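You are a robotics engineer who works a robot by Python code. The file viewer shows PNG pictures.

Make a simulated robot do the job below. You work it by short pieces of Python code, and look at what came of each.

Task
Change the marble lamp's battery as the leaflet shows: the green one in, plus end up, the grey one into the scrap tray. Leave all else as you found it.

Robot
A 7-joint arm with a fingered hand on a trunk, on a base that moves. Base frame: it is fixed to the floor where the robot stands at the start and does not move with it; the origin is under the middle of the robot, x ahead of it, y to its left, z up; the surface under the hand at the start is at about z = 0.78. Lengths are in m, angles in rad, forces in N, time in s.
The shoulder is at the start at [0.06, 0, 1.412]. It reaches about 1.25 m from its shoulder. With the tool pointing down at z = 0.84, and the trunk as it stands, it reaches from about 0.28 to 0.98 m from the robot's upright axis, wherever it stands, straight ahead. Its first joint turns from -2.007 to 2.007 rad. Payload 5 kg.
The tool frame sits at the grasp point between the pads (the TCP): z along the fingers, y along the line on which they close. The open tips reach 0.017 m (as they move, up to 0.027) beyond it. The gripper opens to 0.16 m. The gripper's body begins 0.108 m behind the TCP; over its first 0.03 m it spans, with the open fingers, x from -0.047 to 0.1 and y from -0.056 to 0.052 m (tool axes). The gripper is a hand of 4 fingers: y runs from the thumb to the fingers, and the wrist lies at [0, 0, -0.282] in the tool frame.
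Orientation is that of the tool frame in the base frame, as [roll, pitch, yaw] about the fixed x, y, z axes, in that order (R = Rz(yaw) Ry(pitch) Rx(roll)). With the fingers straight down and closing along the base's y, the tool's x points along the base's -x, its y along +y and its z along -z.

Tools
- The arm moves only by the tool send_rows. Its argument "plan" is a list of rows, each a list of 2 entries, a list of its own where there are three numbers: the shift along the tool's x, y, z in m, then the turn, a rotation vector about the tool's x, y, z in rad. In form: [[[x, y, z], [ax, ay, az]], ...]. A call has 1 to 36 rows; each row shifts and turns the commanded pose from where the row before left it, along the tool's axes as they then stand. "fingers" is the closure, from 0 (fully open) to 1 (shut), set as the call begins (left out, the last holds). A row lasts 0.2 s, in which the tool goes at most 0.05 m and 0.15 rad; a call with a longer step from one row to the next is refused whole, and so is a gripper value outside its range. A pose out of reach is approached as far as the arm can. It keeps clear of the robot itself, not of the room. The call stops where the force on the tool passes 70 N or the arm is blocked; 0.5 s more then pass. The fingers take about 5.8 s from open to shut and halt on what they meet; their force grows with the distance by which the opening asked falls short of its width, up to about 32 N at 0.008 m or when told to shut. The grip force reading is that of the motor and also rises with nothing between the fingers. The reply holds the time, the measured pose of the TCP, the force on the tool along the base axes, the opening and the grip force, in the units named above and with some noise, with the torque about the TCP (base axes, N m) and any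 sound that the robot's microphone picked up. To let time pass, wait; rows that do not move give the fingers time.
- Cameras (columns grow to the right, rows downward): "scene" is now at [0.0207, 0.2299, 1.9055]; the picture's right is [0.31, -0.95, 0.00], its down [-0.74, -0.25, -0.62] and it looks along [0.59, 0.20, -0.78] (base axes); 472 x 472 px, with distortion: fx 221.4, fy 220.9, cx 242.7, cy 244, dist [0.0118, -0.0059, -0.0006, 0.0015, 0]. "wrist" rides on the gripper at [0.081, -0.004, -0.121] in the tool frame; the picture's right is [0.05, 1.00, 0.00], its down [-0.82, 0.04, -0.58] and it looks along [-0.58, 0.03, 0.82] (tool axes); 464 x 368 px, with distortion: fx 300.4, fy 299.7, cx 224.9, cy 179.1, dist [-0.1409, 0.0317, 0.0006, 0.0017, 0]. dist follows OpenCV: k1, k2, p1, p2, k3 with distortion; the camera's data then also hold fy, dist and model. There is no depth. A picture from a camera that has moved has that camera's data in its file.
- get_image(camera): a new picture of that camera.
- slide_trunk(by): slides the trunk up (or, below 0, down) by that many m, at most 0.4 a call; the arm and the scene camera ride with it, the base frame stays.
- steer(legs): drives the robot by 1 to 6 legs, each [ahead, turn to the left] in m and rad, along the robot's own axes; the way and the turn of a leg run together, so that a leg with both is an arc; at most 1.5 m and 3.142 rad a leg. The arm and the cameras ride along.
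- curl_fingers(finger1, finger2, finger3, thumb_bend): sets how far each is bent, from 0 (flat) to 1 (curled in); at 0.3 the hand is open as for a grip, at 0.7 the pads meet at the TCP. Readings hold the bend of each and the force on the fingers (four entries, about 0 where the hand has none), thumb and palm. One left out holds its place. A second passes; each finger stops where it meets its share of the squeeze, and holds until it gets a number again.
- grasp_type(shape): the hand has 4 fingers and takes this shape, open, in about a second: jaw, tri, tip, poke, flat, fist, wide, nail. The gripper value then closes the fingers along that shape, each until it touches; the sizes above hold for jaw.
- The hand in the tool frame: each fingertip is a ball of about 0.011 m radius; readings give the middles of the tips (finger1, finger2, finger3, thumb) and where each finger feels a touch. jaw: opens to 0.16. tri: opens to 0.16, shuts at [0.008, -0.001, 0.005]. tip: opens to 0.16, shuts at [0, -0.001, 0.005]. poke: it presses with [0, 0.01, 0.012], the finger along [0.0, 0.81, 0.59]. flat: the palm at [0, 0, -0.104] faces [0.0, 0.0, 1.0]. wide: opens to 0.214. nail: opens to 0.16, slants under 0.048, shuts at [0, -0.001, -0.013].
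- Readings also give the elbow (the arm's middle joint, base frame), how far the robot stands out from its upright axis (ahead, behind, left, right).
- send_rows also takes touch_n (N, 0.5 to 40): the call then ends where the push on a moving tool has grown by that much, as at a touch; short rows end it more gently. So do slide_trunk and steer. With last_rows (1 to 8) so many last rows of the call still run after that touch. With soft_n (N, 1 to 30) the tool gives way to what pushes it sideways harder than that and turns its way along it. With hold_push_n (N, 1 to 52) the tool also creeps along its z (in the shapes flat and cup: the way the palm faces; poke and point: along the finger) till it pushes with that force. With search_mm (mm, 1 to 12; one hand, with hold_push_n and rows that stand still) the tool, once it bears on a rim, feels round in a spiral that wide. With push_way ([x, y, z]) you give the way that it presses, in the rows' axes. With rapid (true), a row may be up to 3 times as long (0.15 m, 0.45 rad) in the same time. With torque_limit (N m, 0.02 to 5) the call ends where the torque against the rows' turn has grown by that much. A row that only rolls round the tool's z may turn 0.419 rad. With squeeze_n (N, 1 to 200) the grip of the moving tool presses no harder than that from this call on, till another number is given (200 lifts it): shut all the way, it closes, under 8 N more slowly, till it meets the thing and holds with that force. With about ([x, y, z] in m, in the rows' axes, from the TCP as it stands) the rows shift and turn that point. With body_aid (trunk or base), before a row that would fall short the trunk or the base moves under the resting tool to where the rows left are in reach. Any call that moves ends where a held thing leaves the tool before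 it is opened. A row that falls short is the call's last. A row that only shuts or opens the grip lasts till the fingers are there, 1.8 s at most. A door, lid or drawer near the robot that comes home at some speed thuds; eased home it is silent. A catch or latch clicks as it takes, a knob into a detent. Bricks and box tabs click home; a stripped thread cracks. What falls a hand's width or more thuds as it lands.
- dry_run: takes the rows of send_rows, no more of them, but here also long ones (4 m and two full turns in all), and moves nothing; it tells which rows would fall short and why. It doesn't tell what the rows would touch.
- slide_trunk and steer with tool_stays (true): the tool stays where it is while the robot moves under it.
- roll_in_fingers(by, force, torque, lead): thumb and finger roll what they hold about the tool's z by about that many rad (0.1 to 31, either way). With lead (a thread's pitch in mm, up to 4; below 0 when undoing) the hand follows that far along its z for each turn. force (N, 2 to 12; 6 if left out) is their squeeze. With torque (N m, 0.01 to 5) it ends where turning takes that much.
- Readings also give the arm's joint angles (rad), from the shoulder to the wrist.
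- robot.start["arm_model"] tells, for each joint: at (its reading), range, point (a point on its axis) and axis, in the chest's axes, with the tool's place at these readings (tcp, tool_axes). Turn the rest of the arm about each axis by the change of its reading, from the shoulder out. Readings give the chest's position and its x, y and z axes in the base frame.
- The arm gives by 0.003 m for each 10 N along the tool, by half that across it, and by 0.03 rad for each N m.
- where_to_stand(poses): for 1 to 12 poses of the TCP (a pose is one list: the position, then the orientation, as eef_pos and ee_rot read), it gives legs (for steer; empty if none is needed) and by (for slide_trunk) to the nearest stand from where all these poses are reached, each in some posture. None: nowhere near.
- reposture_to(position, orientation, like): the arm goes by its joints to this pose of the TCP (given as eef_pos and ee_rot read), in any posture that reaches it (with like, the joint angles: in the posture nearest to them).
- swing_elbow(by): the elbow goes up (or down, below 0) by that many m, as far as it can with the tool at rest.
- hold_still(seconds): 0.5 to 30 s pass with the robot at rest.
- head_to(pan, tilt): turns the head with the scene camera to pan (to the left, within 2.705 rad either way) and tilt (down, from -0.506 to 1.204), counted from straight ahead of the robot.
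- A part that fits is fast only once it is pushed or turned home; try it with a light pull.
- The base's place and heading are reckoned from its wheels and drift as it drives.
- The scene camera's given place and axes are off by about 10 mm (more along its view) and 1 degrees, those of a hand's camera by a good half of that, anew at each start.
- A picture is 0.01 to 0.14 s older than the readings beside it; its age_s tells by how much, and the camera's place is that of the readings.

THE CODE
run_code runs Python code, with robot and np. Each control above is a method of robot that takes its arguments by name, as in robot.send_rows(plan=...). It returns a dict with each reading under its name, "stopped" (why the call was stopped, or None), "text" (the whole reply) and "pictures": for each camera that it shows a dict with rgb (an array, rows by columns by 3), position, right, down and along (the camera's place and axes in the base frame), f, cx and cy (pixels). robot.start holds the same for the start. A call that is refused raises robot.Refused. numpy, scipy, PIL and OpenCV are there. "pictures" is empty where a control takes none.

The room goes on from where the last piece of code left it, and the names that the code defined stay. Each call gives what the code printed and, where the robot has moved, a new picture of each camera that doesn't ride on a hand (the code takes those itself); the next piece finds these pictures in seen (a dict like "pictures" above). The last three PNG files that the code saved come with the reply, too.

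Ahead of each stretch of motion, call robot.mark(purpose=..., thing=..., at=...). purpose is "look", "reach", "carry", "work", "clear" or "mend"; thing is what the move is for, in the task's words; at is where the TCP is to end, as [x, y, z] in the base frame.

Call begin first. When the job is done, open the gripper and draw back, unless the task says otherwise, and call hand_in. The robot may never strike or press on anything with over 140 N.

Request:
begin()

```text
The code runs in /workdir/runs/start0.
time_s: 0.0
eef_pos: [0.6, -0.1124, 1.0536]
ee_rot: [3.14, 0.0, -3.14]
wrist_force: [0.2, 0.5, 0.0]
torque: [0.01, -0.02, 0.02]
gripper_width: 0.1601
grip_force: 0.0
shape: jaw
bend: [0.3, 0.3, 0.3, 0.3]
finger forces: [0.0, 0.0, 0.1, 0.1, 0.0, 0.0]
fingertips: [[0.0301, 0.0903, 0.0071], [-0.0003, 0.0906, 0.0069], [-0.0298, 0.09, 0.0072], [-0.0006, -0.0923, 0.0042]]
joint angles: [0.239, 0.724, 0.04, 2.089, -0.08, 0.33, -1.703]
elbow: [0.414, -0.0849, 1.758]
trunk travel left (down, up): [-0.767, 0.223]
robot x, y, heading: [-0.0006, -0.0049, 0.005]
stands out: [0.658, 0.31, 0.353, 0.35]
chest position: [0.0005, -0.0009, 1.4117]
chest axes: [[1.0, 0.0, -0.0001], [0.0, 1.0, 0.0], [0.0001, 0.0, 1.0]]
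head pan, tilt: [0.319, 0.901]
at 0 s; pictures: scene
```

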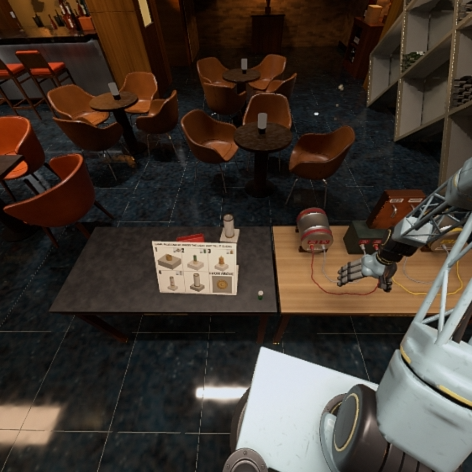

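```python
from PIL import Image
import cv2
print(robot.start.keys())
print(robot.start['arm_model'])
r=robot.get_image(camera='scene')
p=r['pictures']['scene']
print({k:v for k,v in p.items() if k!='rgb'})
def crop(p,box,name,s=6):
    im=Image.fromarray(p['rgb'] if isinstance(p,dict) else p).crop(box)
    im=im.resize((im.width*s,im.height*s),Image.LANCZOS); im.save(name)
crop(p,(135,195,295,315),'a.png',7)
crop(p,(0,0,472,472),'b.png',2)
w=robot.get_image(camera='wrist')['pictures']['wrist']
crop(w,(0,0,464,368),'w.png',2)
print({k:v for k,v in w.items() if k!='rgb'})
```

```text
dict_keys(['stopped', 'text', 'time_s', 'eef_pos', 'ee_rot', 'wrist_force', 'torque', 'gripper_width', 'grip_force', 'shape', 'bend', 'finger forces', 'fingertips', 'joint angles', 'elbow', 'trunk travel left (down, up)', 'robot x, y, heading', 'stands out', 'chest position', 'chest axes', 'head pan, tilt', 'pictures', 'arm_model'])
{'at': [0.23841, 0.72484, 0.03927, 2.08898, -0.08081, 0.32917, -1.70309], 'range': [[-1.95477, 1.95477], [-0.31416, 2.70526], [-2.56563, 2.56563], [0.03491, 2.56563], [-2.86234, 2.86234], [-2.00713, 2.00713], [-3.00197, 3.00197]], 'point': [[0.0599, 0.0, -0.0999], [0.0599, 0.0, 0.0001], [0.1564, -0.0235, 0.1122], [0.4133, -0.0842, 0.3452], [0.5005, -0.0993, 0.2195], [0.6009, -0.1126, -0.077], [0.6009, -0.1126, -0.147]], 'axis': [[0.0001, 0.0, -1.0], [0.2361, 0.9717, 0.0], [0.6443, -0.1566, 0.7486], [0.2073, 0.9779, 0.0261], [0.3204, -0.0426, -0.9463], [0.132, 0.9913, 0.0], [0.0, 0.0, -1.0]], 'slides': [False, False, False, False, False, False, False], 'tcp': [0.6008, -0.1126, -0.3587], 'tool_axes': [[-1.0, 0.0, 0.0], [0.0, 1.0, 0.0], [0.0, 0.0, -1.0]]}
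{'position': array([0.0207, 0.2299, 1.9055]), 'right': array([ 0.3146, -0.9492,  0.    ]), 'down': array([-0.7442, -0.2466, -0.6208]), 'along': array([ 0.5893,  0.1953, -0.784 ]), 'f': 221.4, 'cx': 242.7, 'cy': 244.0, 'fy': 220.9, 'dist': array([ 0.0118, -0.0059, -0.0006,  0.0015,  0.    ]), 'model': 'radial', 'age_s': 0.045}
{'position': array([ 0.5211, -0.1162,  1.1757]), 'right': array([-0.0526,  0.9987,  0.0017]), 'down': array([0.8157, 0.042 , 0.577 ]), 'along': array([ 0.5761,  0.0317, -0.8167]), 'f': 300.4, 'cx': 224.9, 'cy': 179.1, 'fy': 299.7, 'dist': array([-0.1409,  0.0317,  0.0006,  0.0017,  0.    ]), 'model': 'radial', 'age_s': 0.027}
at 0 s; pictures: a.png, b.png, w.png
```

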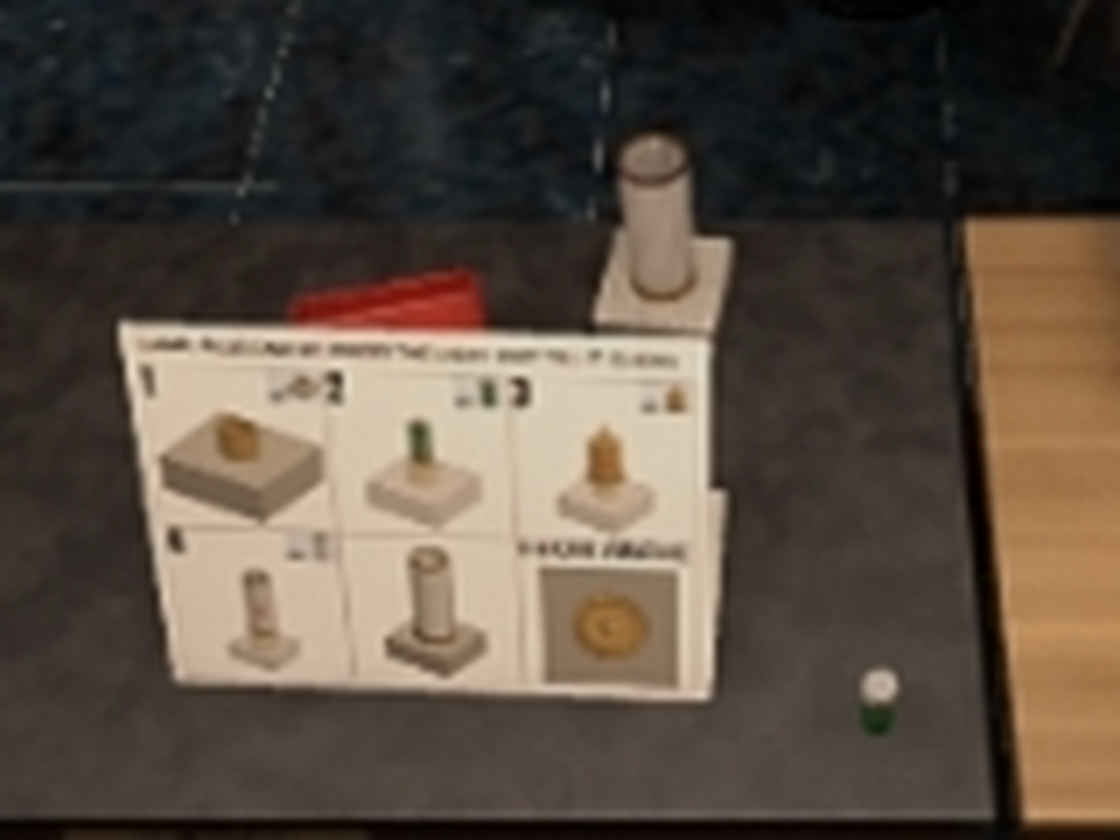

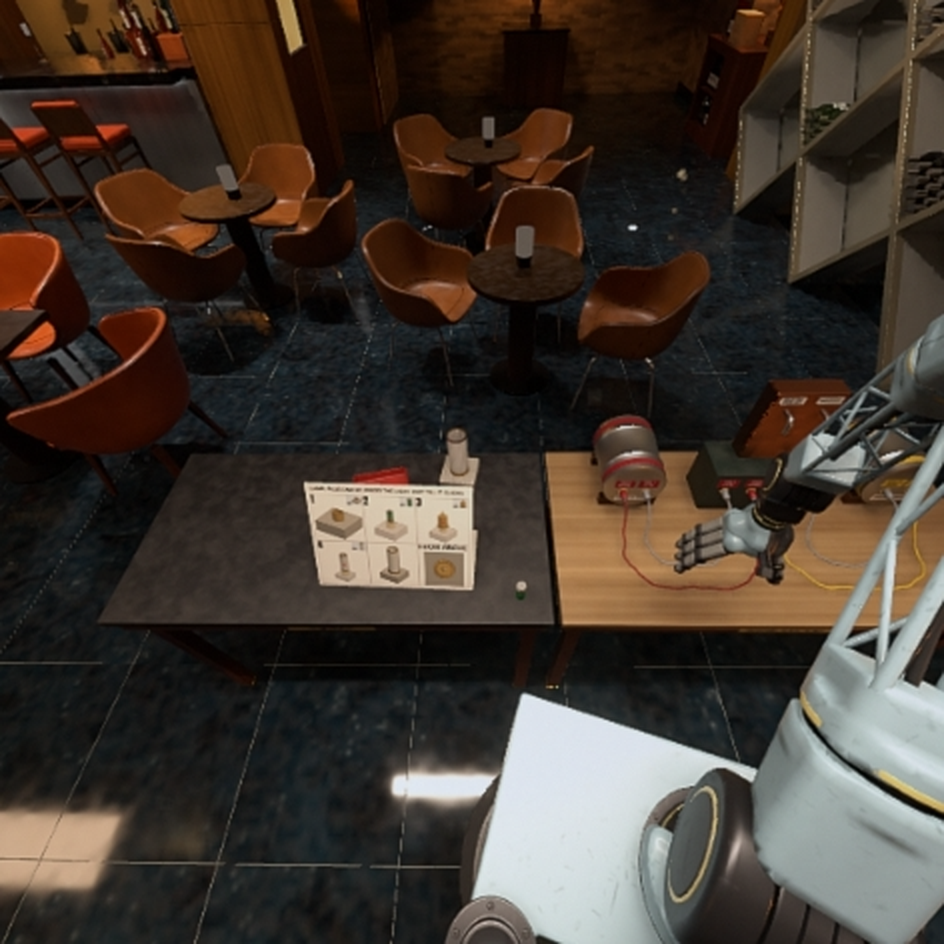

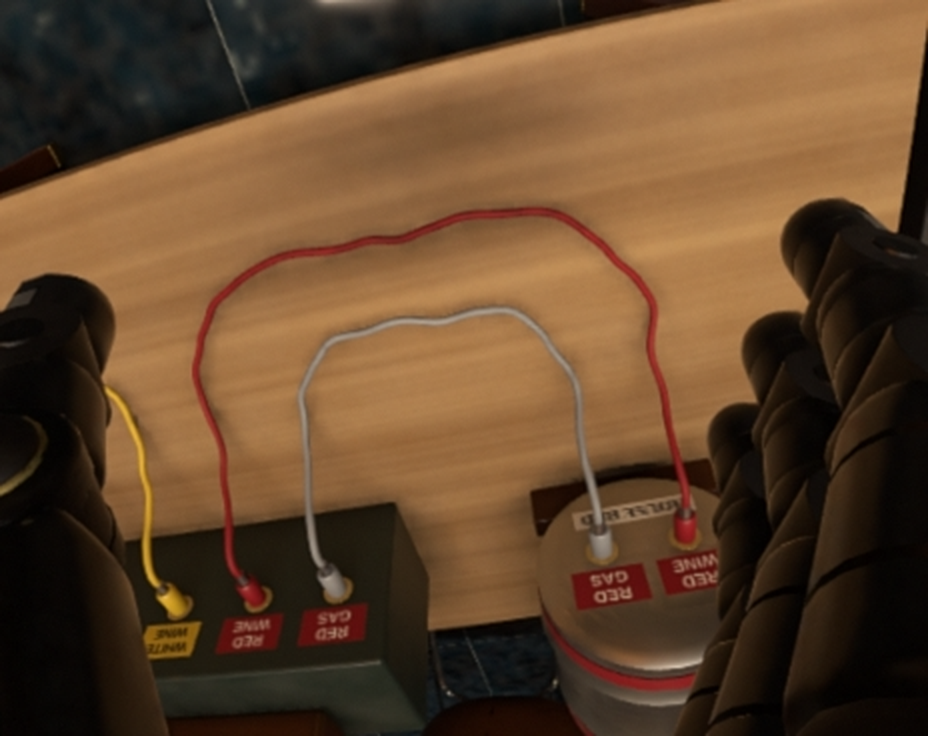

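```python
from scipy.spatial.transform import Rotation as Rot
def ray(p,u,v):
    K=np.array([[p['f'],0,p['cx']],[0,p['fy'],p['cy']],[0,0,1]])
    x,y=cv2.undistortPoints(np.array([[[u,v]]],float),K,np.array(p['dist'],float))[0,0]
    d=x*np.array(p['right'])+y*np.array(p['down'])+np.array(p['along'])
    return np.array(p['position']),d/np.linalg.norm(d)
def onz(p,u,v,z):
    o,d=ray(p,u,v); return o+d*(z-o[2])/d[2]
def proj(p,P):
    P=np.atleast_2d(np.array(P,float))-np.array(p['position'])
    c=np.stack([P@np.array(p['right']),P@np.array(p['down']),P@np.array(p['along'])],1)
    K=np.array([[p['f'],0,p['cx']],[0,p['fy'],p['cy']],[0,0,1]])
    return cv2.projectPoints(c,np.zeros(3),np.zeros(3),K,np.array(p['dist'],float))[0][:,0]
def tri(obs):
    A=np.zeros((3,3));b=np.zeros(3)
    for p,u,v in obs:
        o,d=ray(p,u,v);M=np.eye(3)-np.outer(d,d);A+=M;b+=M@o
    X=np.linalg.solve(A,b)
    return X,[np.round(proj(p,X)[0]-[u,v],1) for p,u,v in obs]
def avg(cam,n=8):
    ps=[robot.get_image(camera=cam)['pictures'][cam] for i in range(n)]
    q=dict(ps[-1]); q['rgb']=np.clip(np.mean([x['rgb'].astype(float) for x in ps],0)+.5,0,255).astype(np.uint8)
    for k in ('position','right','down','along'): q[k]=np.mean([x[k] for x in ps],0)
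    return q
np.set_printoptions(precision=4,suppress=True)
S0=avg('scene',12)
crop(S0,(145,205,275,305),'a.png',9)
f=lambda x,y:(135+x/7-.5,195+y/7-.5)
for n,(x,y),z in [('batt bottom',(876,725),.78),('leaf BL',(175,682),.78),('leaf BR',(712,698),.78),('lamp base FL top',(595,320),.81),('lamp base FR top',(718,328),.81),('lamp base BR top',(733,240),.81),('shade bottom',(663,280),.81),('tray BL',(295,295),.8),('tray BR',(475,268),.8),('table FR',(995,820),.78),('table BR',(950,220),.78),('table F',(0,820),.78)]:
    print(n,onz(S0,*f(x,y),z))
print(onz(S0,50,311,.78),onz(S0,95,227,.78))
```

```text
batt bottom [0.5393 0.305  0.78  ]
leaf BL [0.4    0.8407 0.78  ]
leaf BR [0.5206 0.4332 0.78  ]
lamp base FL top [0.8268 0.6535 0.81  ]
lamp base FR top [0.8533 0.5436 0.81  ]
lamp base BR top [0.9601 0.5657 0.81  ]
shade bottom [0.8917 0.6114 0.81  ]
tray BL [0.774  0.9349 0.8   ]
tray BR [0.8577 0.7894 0.8   ]
table FR [0.4943 0.2007 0.78  ]
table BR [1.0786 0.3797 0.78  ]
table F [0.261  0.9042 0.78  ]
[0.1253 1.3248 0.78  ] [0.6879 1.5237 0.78  ]
at 0 s; pictures: a.png
```

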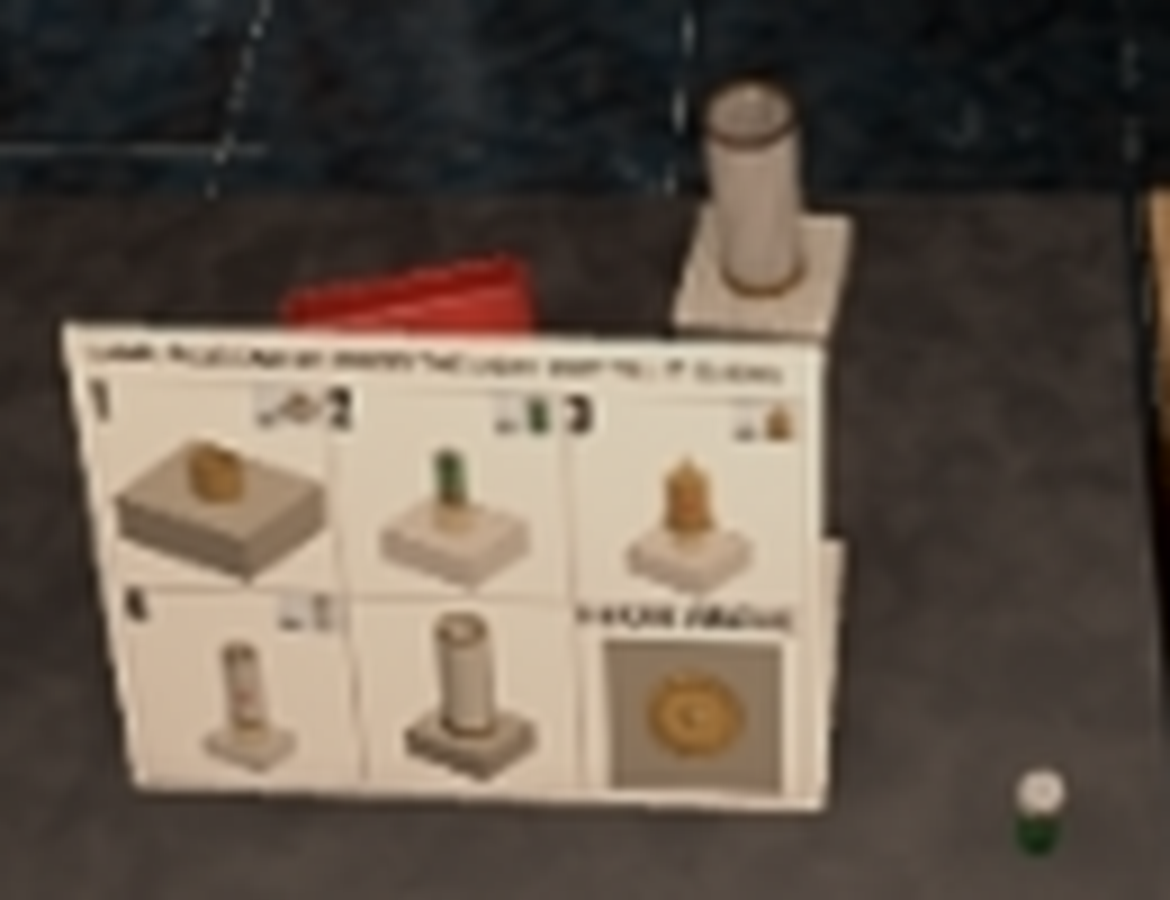

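```python
th=0.317
N=np.array([np.cos(th),np.sin(th),0]);T=np.array([-np.sin(th),np.cos(th),0])
nt=lambda P:np.array([P@N,P@T,P[2]])
for z in (0.2,0.3,0.4,0.5,0.6):
    print(z,onz(S0,261,347,z),onz(S0,378,384,z),onz(S0,236,447,z))
print('legs',nt(onz(S0,261,342,0)),nt(onz(S0,276,342,0)),nt(onz(S0,124,340,0)))
g=(255*(S0['rgb']/255.)**0.5).astype(np.uint8)
crop(g,(200,280,400,472),'a.png',5)
print(robot.where_to_stand(poses=[[0.89,0.61,0.84,np.pi,0,np.pi+.317],[0.89,0.61,1.15,np.pi,0,np.pi+.317],[0.78,0.83,0.83,np.pi,0,np.pi+.317],[0.54,0.305,0.82,np.pi,0,np.pi+.317]])['text'])
```

```text
0.2 [0.4479 0.2339 0.2   ] [ 0.4721 -0.5469  0.2   ] [-0.1076  0.2291  0.2   ]
0.3 [0.4228 0.2337 0.3   ] [ 0.4457 -0.5014  0.3   ] [-0.1001  0.2292  0.3   ]
0.4 [0.3978 0.2335 0.4   ] [ 0.4192 -0.4558  0.4   ] [-0.0926  0.2292  0.4   ]
0.5 [0.3727 0.2332 0.5   ] [ 0.3927 -0.4103  0.5   ] [-0.085   0.2292  0.5   ]
0.6 [0.3477 0.233  0.6   ] [ 0.3663 -0.3647  0.6   ] [-0.0775  0.2293  0.6   ]
legs [0.584  0.0656 0.    ] [ 0.5846 -0.056   0.    ] [0.596  1.1826 0.    ]
legs: [[0.0, 1.19], [0.4039, 0.0], [0.0, -1.19]]
by: -0.1
at 0 s; pictures: scene, a.png
```

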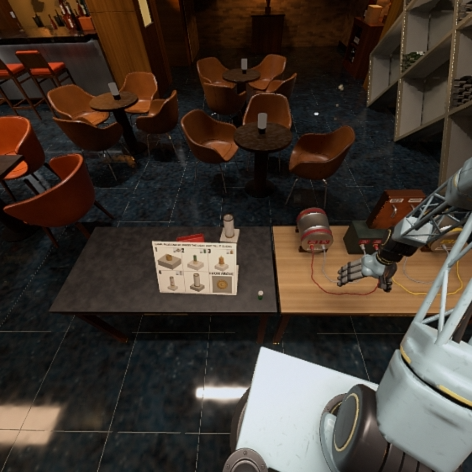

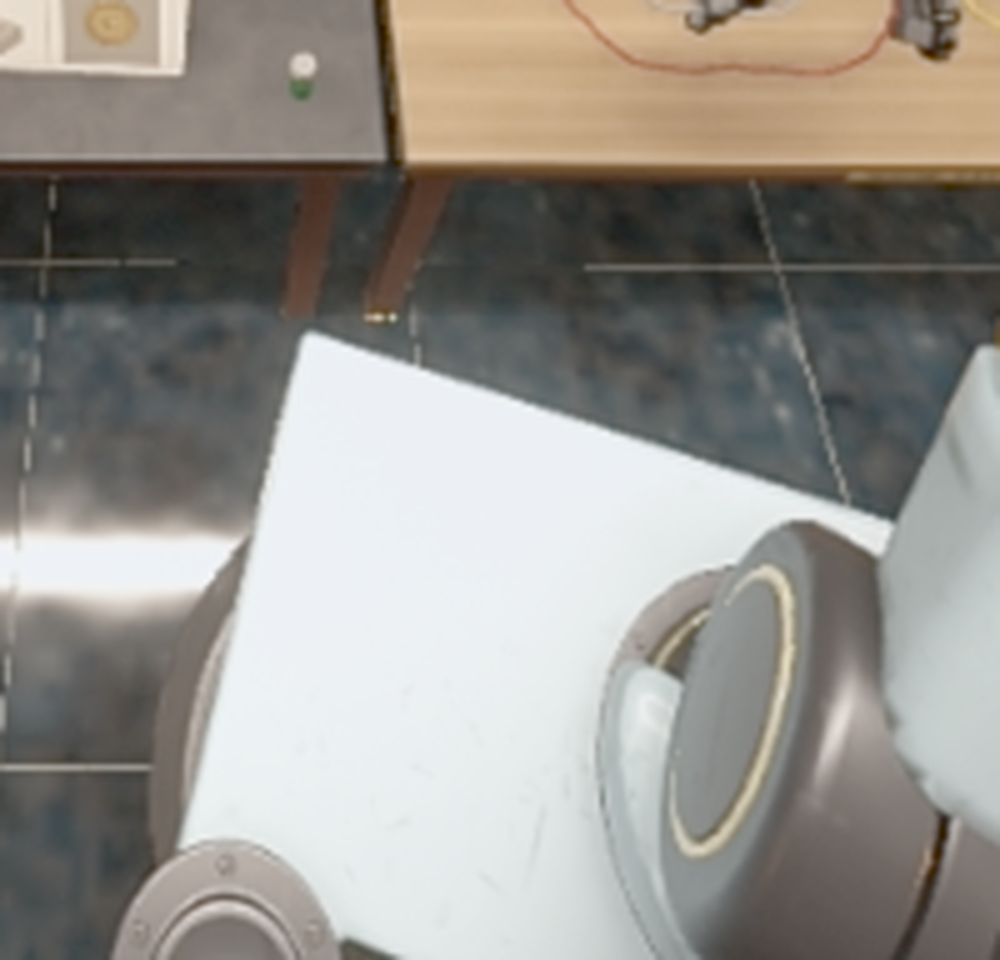

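```python
from scipy.spatial.transform import Slerp
from scipy.interpolate import CubicSpline, PchipInterpolator
def rd(n=4):
    rs=[robot.get_image(camera='wrist') for i in range(n)]
    return rs
def pose(n=6):
    rs=rd(n)
    if 'eef_pos' not in rs[0]: rs=[LAST]
    P=np.mean([r['eef_pos'] for r in rs],0)
    R=Rot.from_euler('xyz',[r['ee_rot'] for r in rs]).mean()
    return P,R
def Rdown(yaw): return Rot.from_euler('xyz',[np.pi,0,np.pi+yaw])
def rows_from(P0,R0,Ps,Rs):
    rows=[];P=P0;R=R0
    for Q,S in zip(Ps,Rs):
        rows.append([R.inv().apply(Q-P).tolist(),(R.inv()*S).as_rotvec().tolist()]);P=Q;R=S
    return rows
def path(P0,R0,pts,R1=None,step=0.04,rstep=0.12,blend=0.04,rspan=(0,1),nmin=2):
    pts=[np.array(P0,float)]+[np.array(p,float) for p in pts]
    R1=R0 if R1 is None else R1
    dense=[pts[0]]
    for i in range(1,len(pts)-1):
        a,b,c=pts[i-1],pts[i],pts[i+1]
        la,lc=np.linalg.norm(a-b),np.linalg.norm(c-b)
        bl=blend[i-1] if hasattr(blend,'__len__') else blend
        s=b+(a-b)/la*min(bl,la*(.5 if i>1 else .9));e=b+(c-b)/lc*min(bl,lc*(.5 if i<len(pts)-2 else .9))
        for u in np.linspace(0,1,20): dense.append((1-u)**2*s+2*u*(1-u)*b+u*u*e)
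    dense.append(pts[-1]);dense=np.array(dense)
    L=np.r_[0,np.cumsum(np.linalg.norm(np.diff(dense,axis=0),axis=1))]
    rv=(R0.inv()*R1).as_rotvec();ang=np.linalg.norm(rv)
    for n in range(nmin,200):
        k=np.arange(n)+.5
        v=np.minimum(1,np.minimum(k,n-k)/2.0);s=np.cumsum(v)/v.sum()
        q=np.clip((s-rspan[0])/(rspan[1]-rspan[0]),0,1)
        if np.diff(np.r_[0,s]).max()*L[-1]<=step and np.diff(np.r_[0,q]).max()*ang<=rstep: break
    Ps=[np.array([np.interp(x*L[-1],L,dense[:,j]) for j in range(3)]) for x in s]
    Rs=[R0*Rot.from_rotvec(rv*x) for x in q]
    return rows_from(P0,R0,Ps,Rs)
def show(r):
    for k in ('stopped','time_s','eef_pos','ee_rot','wrist_force','torque','gripper_width','grip_force','finger forces','fingertips'):
        if k in r: print(k,r[k],end=' | ')
    print()
    for l in r['text'].split('\n'):
        if l.split(':')[0] not in robot.start.keys(): print('  >',l)
def go(pts,R1=None,step=0.04,rstep=0.12,blend=0.04,rspan=(0,1),nmin=2,dry=False,**kw):
    global LAST
    P,R=pose()
    rows=path(P,R,pts,R1,step,rstep,blend,rspan,nmin)
    if dry:
        print(len(rows),robot.dry_run(plan=rows[:36])['text']);return
    assert len(rows)<=36,len(rows)
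    LAST=robot.send_rows(plan=rows,**kw);show(LAST);return LAST
LAST=robot.start
print(rd(1)[0].keys())
robot.mark(purpose='reach',thing='the marble lamp (hand drawn in, clear of the leaflet, for the drive)',at=[0.40,0.15,1.12])
go([[0.40,0.15,1.12]],Rdown(0))
robot.mark(purpose='reach',thing='the marble lamp',at=(0.6*N+0.45*T+[0,0,1.12]).tolist())
LAST=robot.steer(legs=[[0,1.30],[0.36,0],[0,th-1.30]])
print(LAST['text'])
W1=avg('wrist',8)
def wsave(w,name,s=2,box=None,gam=1.0):
    a=(255*(w['rgb']/255.)**gam).astype(np.uint8)
    crop(a,box or (0,0,464,368),name,s)
Image.fromarray(W1['rgb']).rotate(180).resize((464*3,368*3),Image.LANCZOS).save('w.png')
```

```text
dict_keys(['stopped', 'text', 'taken', 'pictures'])
stopped None | time_s 2.6 | eef_pos [0.4007, 0.1501, 1.118] | ee_rot [-3.14, -0.001, 3.14] | wrist_force [1.1, 0.5, -0.8] | torque [-0.03, -0.01, -0.01] | gripper_width 0.1601 | grip_force 0.0 | finger forces [0.0, 0.0, 0.0, 0.1, 0.0, 0.0] | fingertips [[0.0304, 0.09, 0.0063], [-0.0004, 0.0895, 0.006], [-0.03, 0.0901, 0.0056], [-0.0006, -0.0923, 0.0042]] | 
  > joints allow a turn about the tool's z of: [5.411, -3.142]
time_s: 10.9
eef_pos: [0.4109, 0.6258, 1.1186]
ee_rot: [-3.141, -0.001, -2.797]
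wrist_force: [0.4, -0.2, 0.6]
torque: [0.01, -0.03, 0.0]
gripper_width: 0.1601
grip_force: 0.1
shape: jaw
bend: [0.3, 0.3, 0.3, 0.3]
finger forces: [0.0, 0.0, 0.0, 0.1, 0.0, 0.0]
fingertips: [[0.0304, 0.09, 0.0063], [-0.0004, 0.0895, 0.006], [-0.03, 0.0901, 0.0056], [-0.0006, -0.0923, 0.0042]]
joint angles: [-0.426, 0.436, -0.012, 2.529, 0.035, 0.178, -1.19]
elbow: [0.3209, 0.5423, 1.8478]
trunk travel left (down, up): [-0.767, 0.223]
robot x, y, heading: [0.0801, 0.3477, 0.346]
stands out: [0.463, 0.31, 0.354, 0.35]
chest position: [0.0839, 0.3488, 1.4114]
chest axes: [[0.9412, 0.3378, 0.0], [-0.3378, 0.9412, -0.0004], [-0.0002, 0.0004, 1.0]]
head pan, tilt: [0.319, 0.901]
at 11 s; pictures: scene, w.png
```

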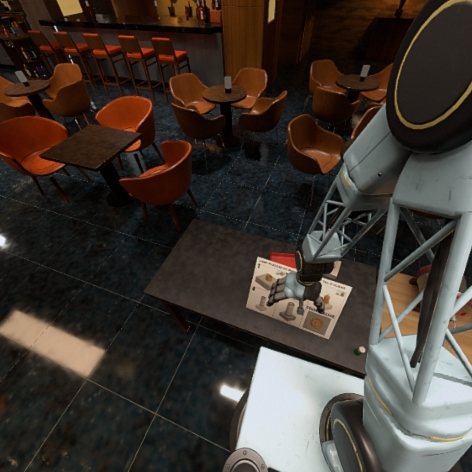

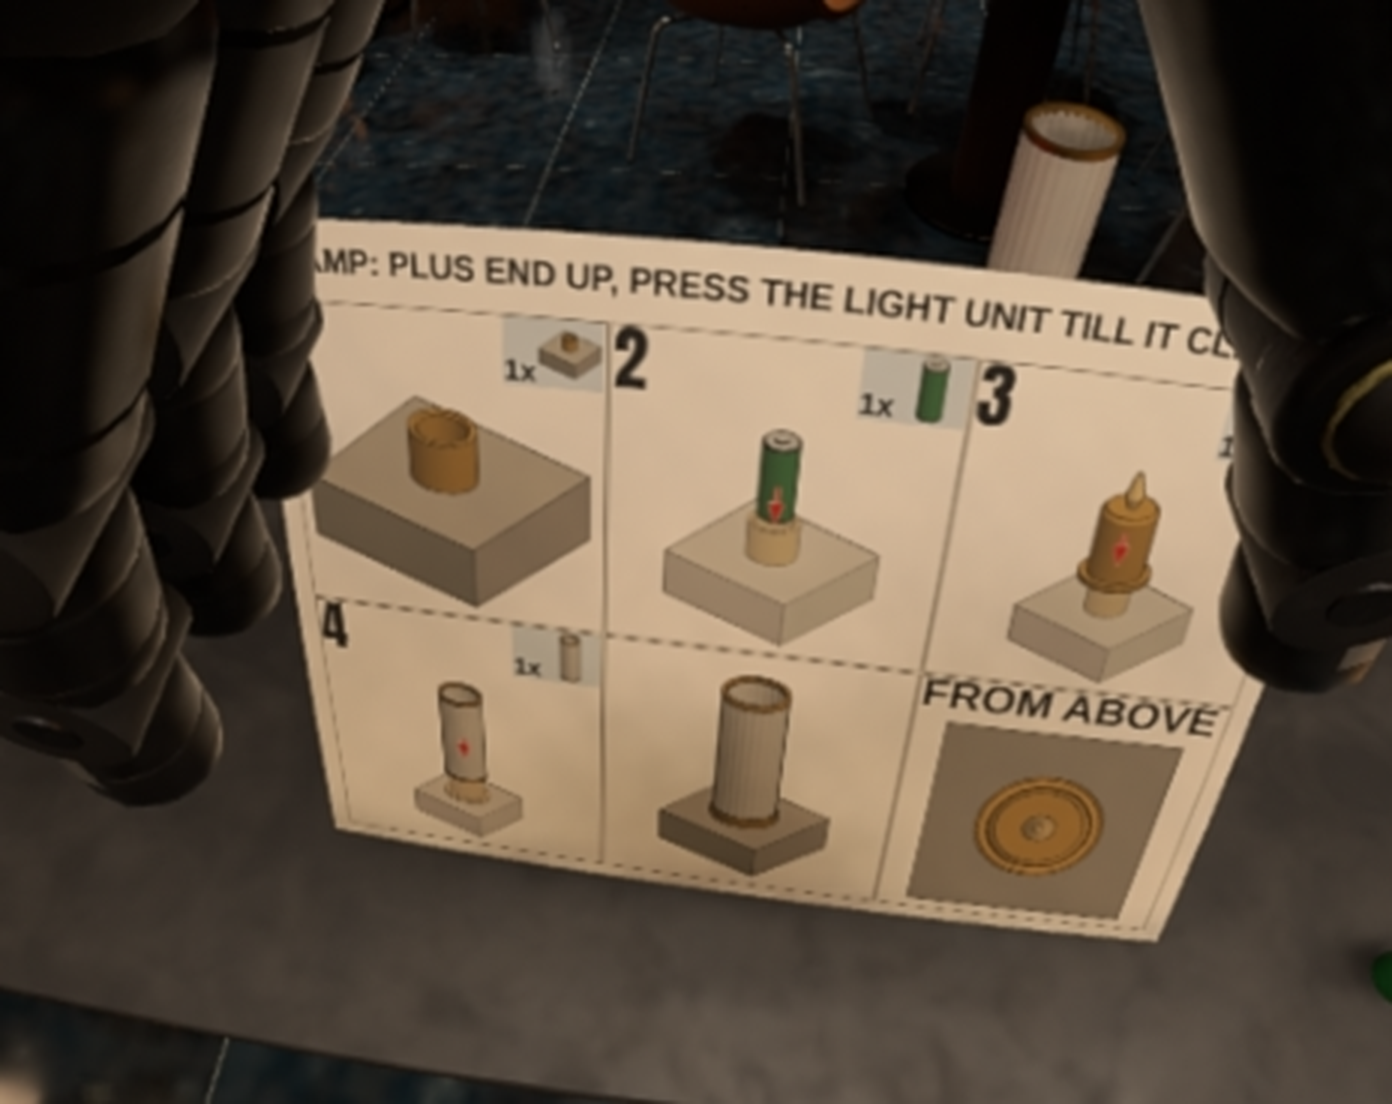

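```python
S1=avg('scene',12)
crop(S1,(230,230,390,380),'a.png',7)
wsave(W1,'w.png',8,(70,265,150,345))
Image.fromarray(W1['rgb']).rotate(180).crop((200,110,420,320)).resize((220*5,210*5),Image.LANCZOS).save('b.png')
for i in range(4):
    w=robot.get_image(camera='wrist')['pictures']['wrist'];print(w['position'],w['along'],w['right'])
print(S1['position'],S1['along'])
```

```text
[0.3372 0.595  1.2415] [ 0.5314  0.2219 -0.8175] [-0.3859  0.9225 -0.0004]
[0.3372 0.595  1.2415] [ 0.5314  0.2219 -0.8175] [-0.3859  0.9225 -0.0004]
[0.3372 0.595  1.2415] [ 0.5314  0.2219 -0.8175] [-0.3859  0.9225 -0.0004]
[0.3372 0.595  1.2415] [ 0.5314  0.2219 -0.8175] [-0.3859  0.9225 -0.0004]
[0.0255 0.5722 1.9054] [ 0.4888  0.3826 -0.784 ]
at 11 s; pictures: a.png, w.png, b.png
```

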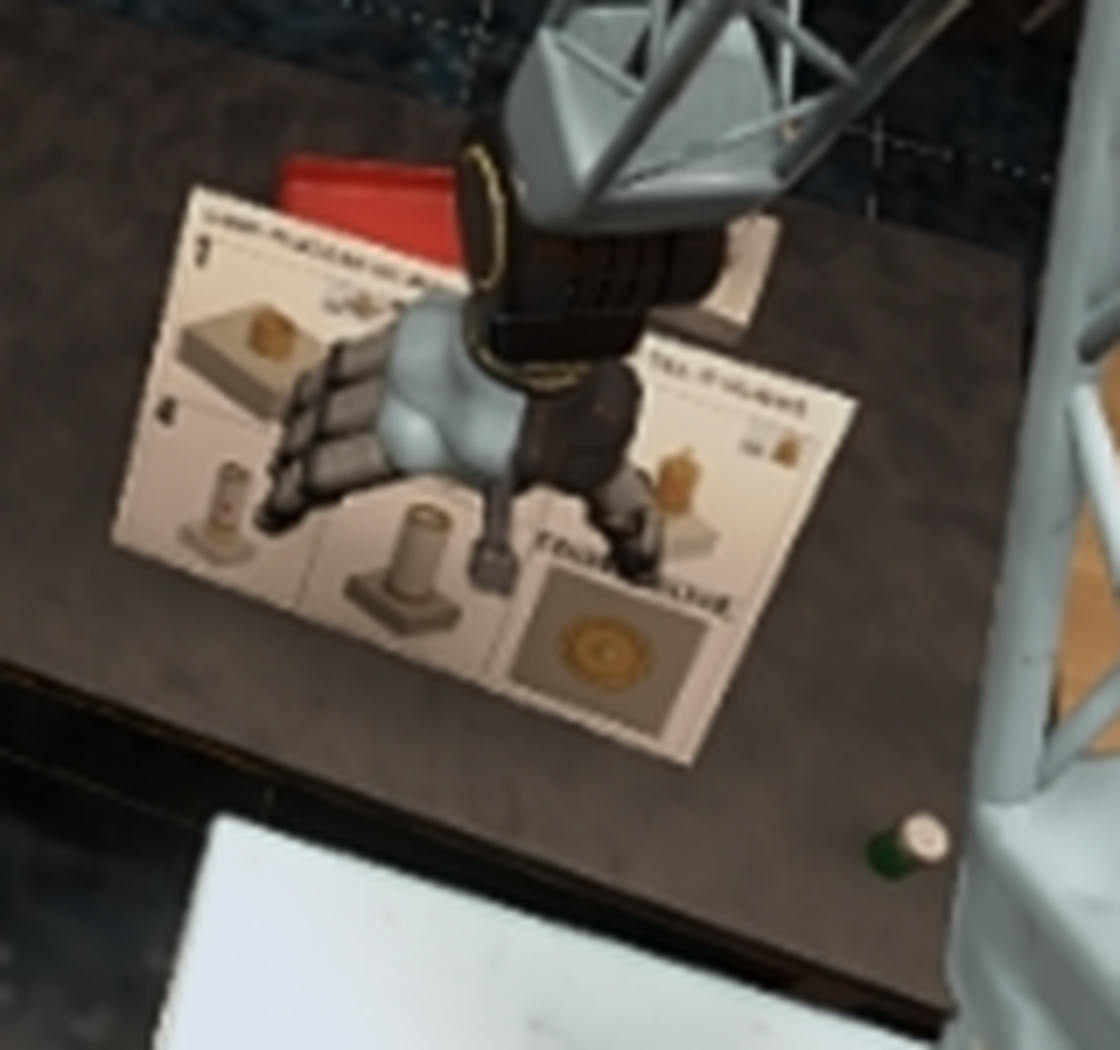

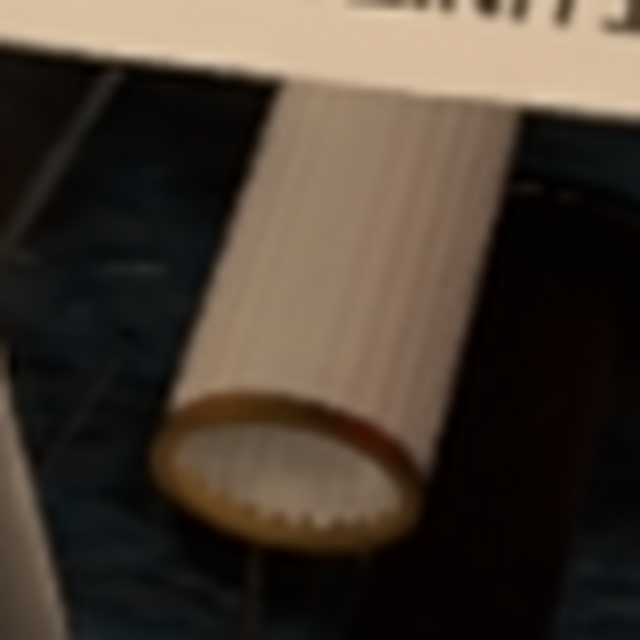

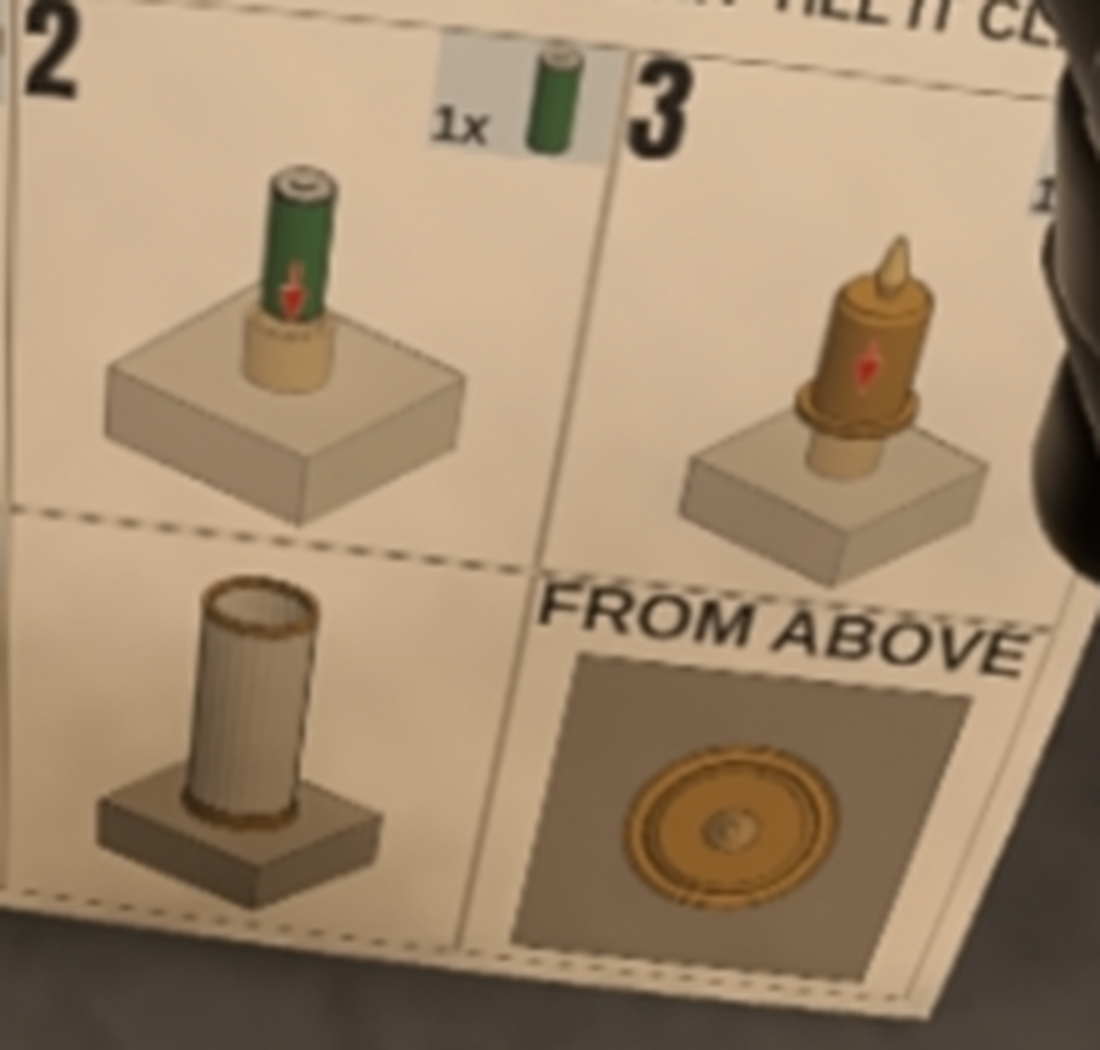

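```python
f1=lambda x,y:(230+x/7-.5,230+y/7-.5)
for n,(x,y),z in [('batt bottom',(889,855),.78),('leaf BL',(110,542),.78),('leaf BR',(690,768),.78),('lamp FR top',(746,328),.815),('lamp BR top',(781,218),.815),('tray BL',(287,157),.8),('table FR',(950,1015),.78),('table BR',(1022,258),.78)]:
    P=onz(S1,*f1(x,y),z);print(n,P,nt(P))
fw=lambda x,y:(463-(x/3-.5),367-(y/3-.5))
print('leaf BL',onz(W1,*fw(336,828),.78),tri([(W1,*fw(336,828)),(S1,*f1(110,542))]))
print('leaf BR',onz(W1,*fw(1158,941),.78),tri([(W1,*fw(1158,941)),(S1,*f1(690,768))]))
print('leaf TL',tri([(S0,*f(117,321)),(S1,*f1(193,186))]))
print('leaf TR',tri([(S0,*f(712,338)),(S1,*f1(859,401))]))
print('leaf 2 corner',tri([(W1,*fw(996,394)),(S0,*f(521,393))]))
u,v=70+288/8-.5,265+473/8-.5
print('shade top',tri([(W1,u,v),(S0,*f(654,158))]))
for z in (.95,.96,.97,.98): print(onz(W1,u,v,z), np.linalg.norm(onz(W1,70+152/8-.5,265+455/8-.5,z)-onz(W1,70+425/8-.5,265+495/8-.5,z)))
print('batt top',tri([(S0,*f(880,685)),(S1,*f1(926,837))]))
```

```text
batt bottom [0.5488 0.3088 0.78  ] [0.6177 0.1224 0.78  ]
leaf BL [0.4004 0.8486 0.78  ] [0.645  0.6816 0.78  ]
leaf BR [0.5187 0.436  0.78  ] [0.6288 0.2526 0.78  ]
lamp FR top [0.8456 0.5488 0.815 ] [0.9745 0.2579 0.815 ]
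lamp BR top [0.9647 0.5695 0.815 ] [1.0941 0.2404 0.815 ]
tray BL [0.7714 0.9376 0.8   ] [1.0253 0.6504 0.8   ]
table FR [0.4811 0.2451 0.78  ] [0.5335 0.0829 0.78  ]
table BR [1.0816 0.3921 0.78  ] [1.1499 0.0354 0.78  ]
leaf BL [0.3995 0.841  0.78  ] (array([0.4035, 0.8511, 0.7643]), [array([0.2, 1.4]), array([-0. ,  0.4])])
leaf BR [0.5079 0.4222 0.78  ] (array([0.4879, 0.4445, 0.8427]), [array([-1.3,  2. ]), array([-0.5,  0.5])])
leaf TL (array([0.5536, 0.8979, 1.0319]), [array([ 0. , -0.1]), array([-0.1,  0.1])])
leaf TR (array([0.668 , 0.4784, 1.0418]), [array([ 0. , -0.1]), array([-0.1,  0.1])])
leaf 2 corner (array([0.5891, 0.5937, 1.0223]), [array([0.9, 2.4]), array([0.2, 0.5])])
shade top (array([0.8681, 0.597 , 0.9889]), [array([2.1, 3.2]), array([0.7, 0.9])])
[0.9388 0.5915 0.95  ] 0.06820128010780976
[0.9181 0.5917 0.96  ] 0.06586161355179569
[0.8975 0.5918 0.97  ] 0.06352194699578159
[0.8769 0.5919 0.98  ] 0.061182280439767436
batt top (array([0.5472, 0.3072, 0.8347]), [array([ 0.1, -0.2]), array([-0.1,  0.2])])
at 11 s; pictures: none, as the robot has not moved
```

```python
YAW=0.345;Rg=Rdown(YAW)
B=lambda n,t,z:n*N+t*T+np.array([0,0,z])
LOG=[(robot.start,w) for w in []]
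def snap(name='w.png',s=2,gam=0.8):
    W=avg('wrist',8);W['r']=LAST;LOG.append(W)
    a=(255*(W['rgb']/255.)**gam).astype(np.uint8)
    crop(a,(0,0,464,368),name,s)
    R=Rot.from_euler('xyz',LAST['ee_rot'])
    print('cam',W['position'],'in tool',R.inv().apply(W['position']-LAST['eef_pos']),R.inv().apply(W['along']))
    return W
W1['r']=LAST;LOG.append(W1)
robot.mark(purpose='reach',thing="the marble lamp's shade",at=[0.885,0.60,0.945])
go([B(0.90,0.34,1.12),[0.88,0.598,1.05]],Rg,blend=0.1,fingers=0.3)
W2=snap()
```

```text
stopped None | time_s 14.3 | eef_pos [0.8804, 0.5987, 1.0501] | ee_rot [-3.141, -0.003, -2.797] | wrist_force [-0.1, 0.6, 0.1] | torque [-0.04, 0.02, 0.02] | gripper_width 0.109 | grip_force 0.1 | finger forces [0.0, 0.0, 0.1, 0.1, 0.0, 0.0] | fingertips [[0.0305, 0.0659, 0.0066], [-0.0008, 0.066, 0.0065], [-0.0299, 0.0658, 0.0061], [-0.0001, -0.0688, 0.0042]] | 
  > joints allow a turn about the tool's z of: [5.236, -2.094]
cam [0.8069 0.568  1.1725] in tool [ 0.0799 -0.0041 -0.1222] [-0.5754  0.0323  0.8173]
at 14 s; pictures: scene, w.png
```

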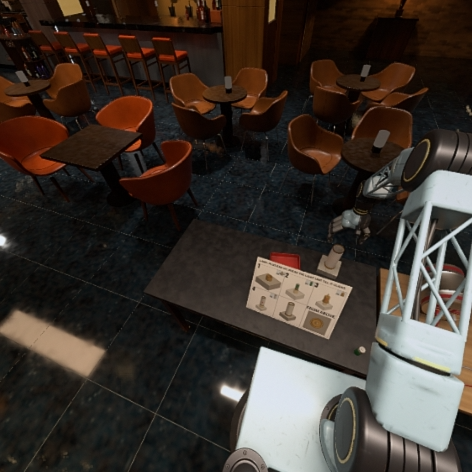

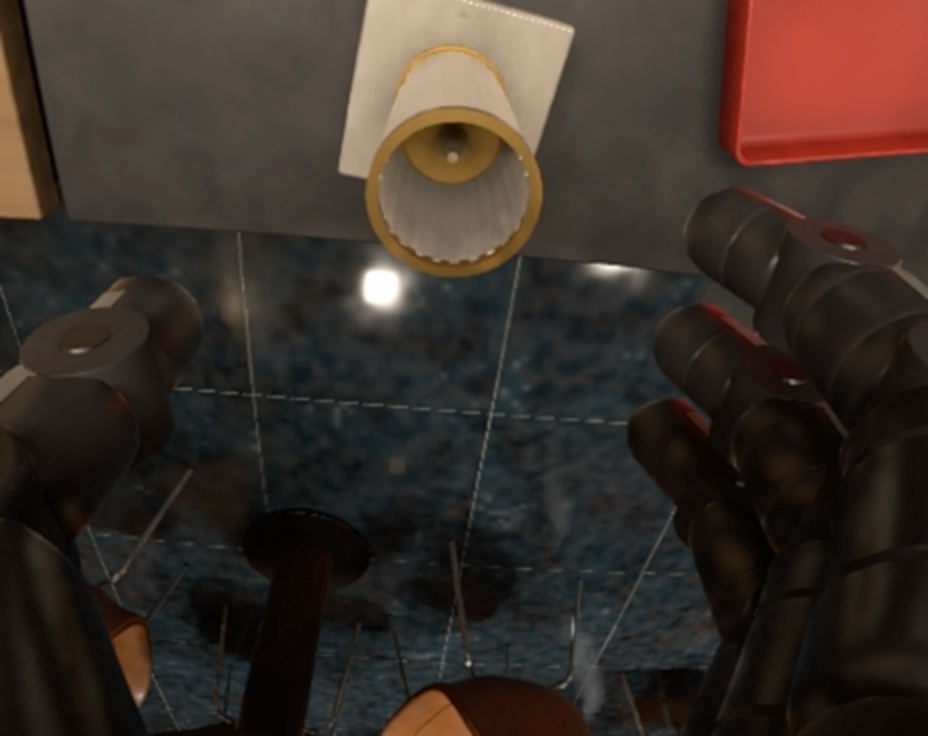

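```python
from scipy.optimize import least_squares
from scipy.ndimage import map_coordinates,gaussian_filter
def circ(c,r,n=90,a0=0,a1=2*np.pi):
    a=np.linspace(a0,a1,n);return np.array(c)+r*np.stack([np.cos(a),np.sin(a),0*a],1)
def sphere_outline(W,c,r,n=60):
    d=c-W['position'];D=np.linalg.norm(d);d/=D
    e1=np.cross(W['down'],d);e1/=np.linalg.norm(e1);e2=np.cross(d,e1)
    a=np.linspace(0,2*np.pi,n);rr=r*np.sqrt(1-(r/D)**2)
    return c-d*r*r/D+rr*(np.outer(np.cos(a),e1)+np.outer(np.sin(a),e2))
def overlay(W,curves,name='o.png',s=3,box=None,gam=0.6,pts=None):
    H,Wd=W['rgb'].shape[:2];box=box or (0,0,Wd,H)
    a=(255*(W['rgb']/255.)**gam).astype(np.uint8)
    im=Image.fromarray(a).crop(box);im=np.array(im.resize((im.width*s,im.height*s),Image.BICUBIC))
    for c in curves:
        uv=(proj(W,c)+.5-np.array(box[:2]))*s
        cv2.polylines(im,[np.round(uv*16).astype(np.int32)],False,(0,255,255),1,cv2.LINE_AA,4)
    if pts is not None:
        for q in pts: cv2.circle(im,tuple(np.round((np.array(q)+.5-np.array(box[:2]))*s).astype(int).tolist()),2,(255,0,255),-1)
    Image.fromarray(im).save(name)
def tips(W):
    r=W['r'];R=Rot.from_euler('xyz',r['ee_rot']);return [np.array(r['eef_pos'])+R.apply(t) for t in r['fingertips']]
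X,e=tri([(W1,u,v),(W2,454/2-.5,190/2-.5)]);print(X,e,nt(X))
print(np.linalg.norm(onz(W2,366/2,95,X[2])-onz(W2,543/2,95,X[2])))
overlay(W2,[sphere_outline(W2,c,0.011) for c in tips(W2)]+[circ(X,0.03)],gam=0.5)
overlay(W1,[sphere_outline(W1,c,0.011) for c in tips(W1)]+[circ(X,0.03)],'o1.png',gam=0.5)
S2=avg('scene',12);crop(S2,(260,195,390,295),'a.png',8)
```

```text
[0.8658 0.5931 0.9856] [array([0.6, 0.3]), array([-1.6, -0.9])] [1.0075 0.2937 0.9856]
0.056872878386674826
at 14 s; pictures: o.png, o1.png, a.png
```

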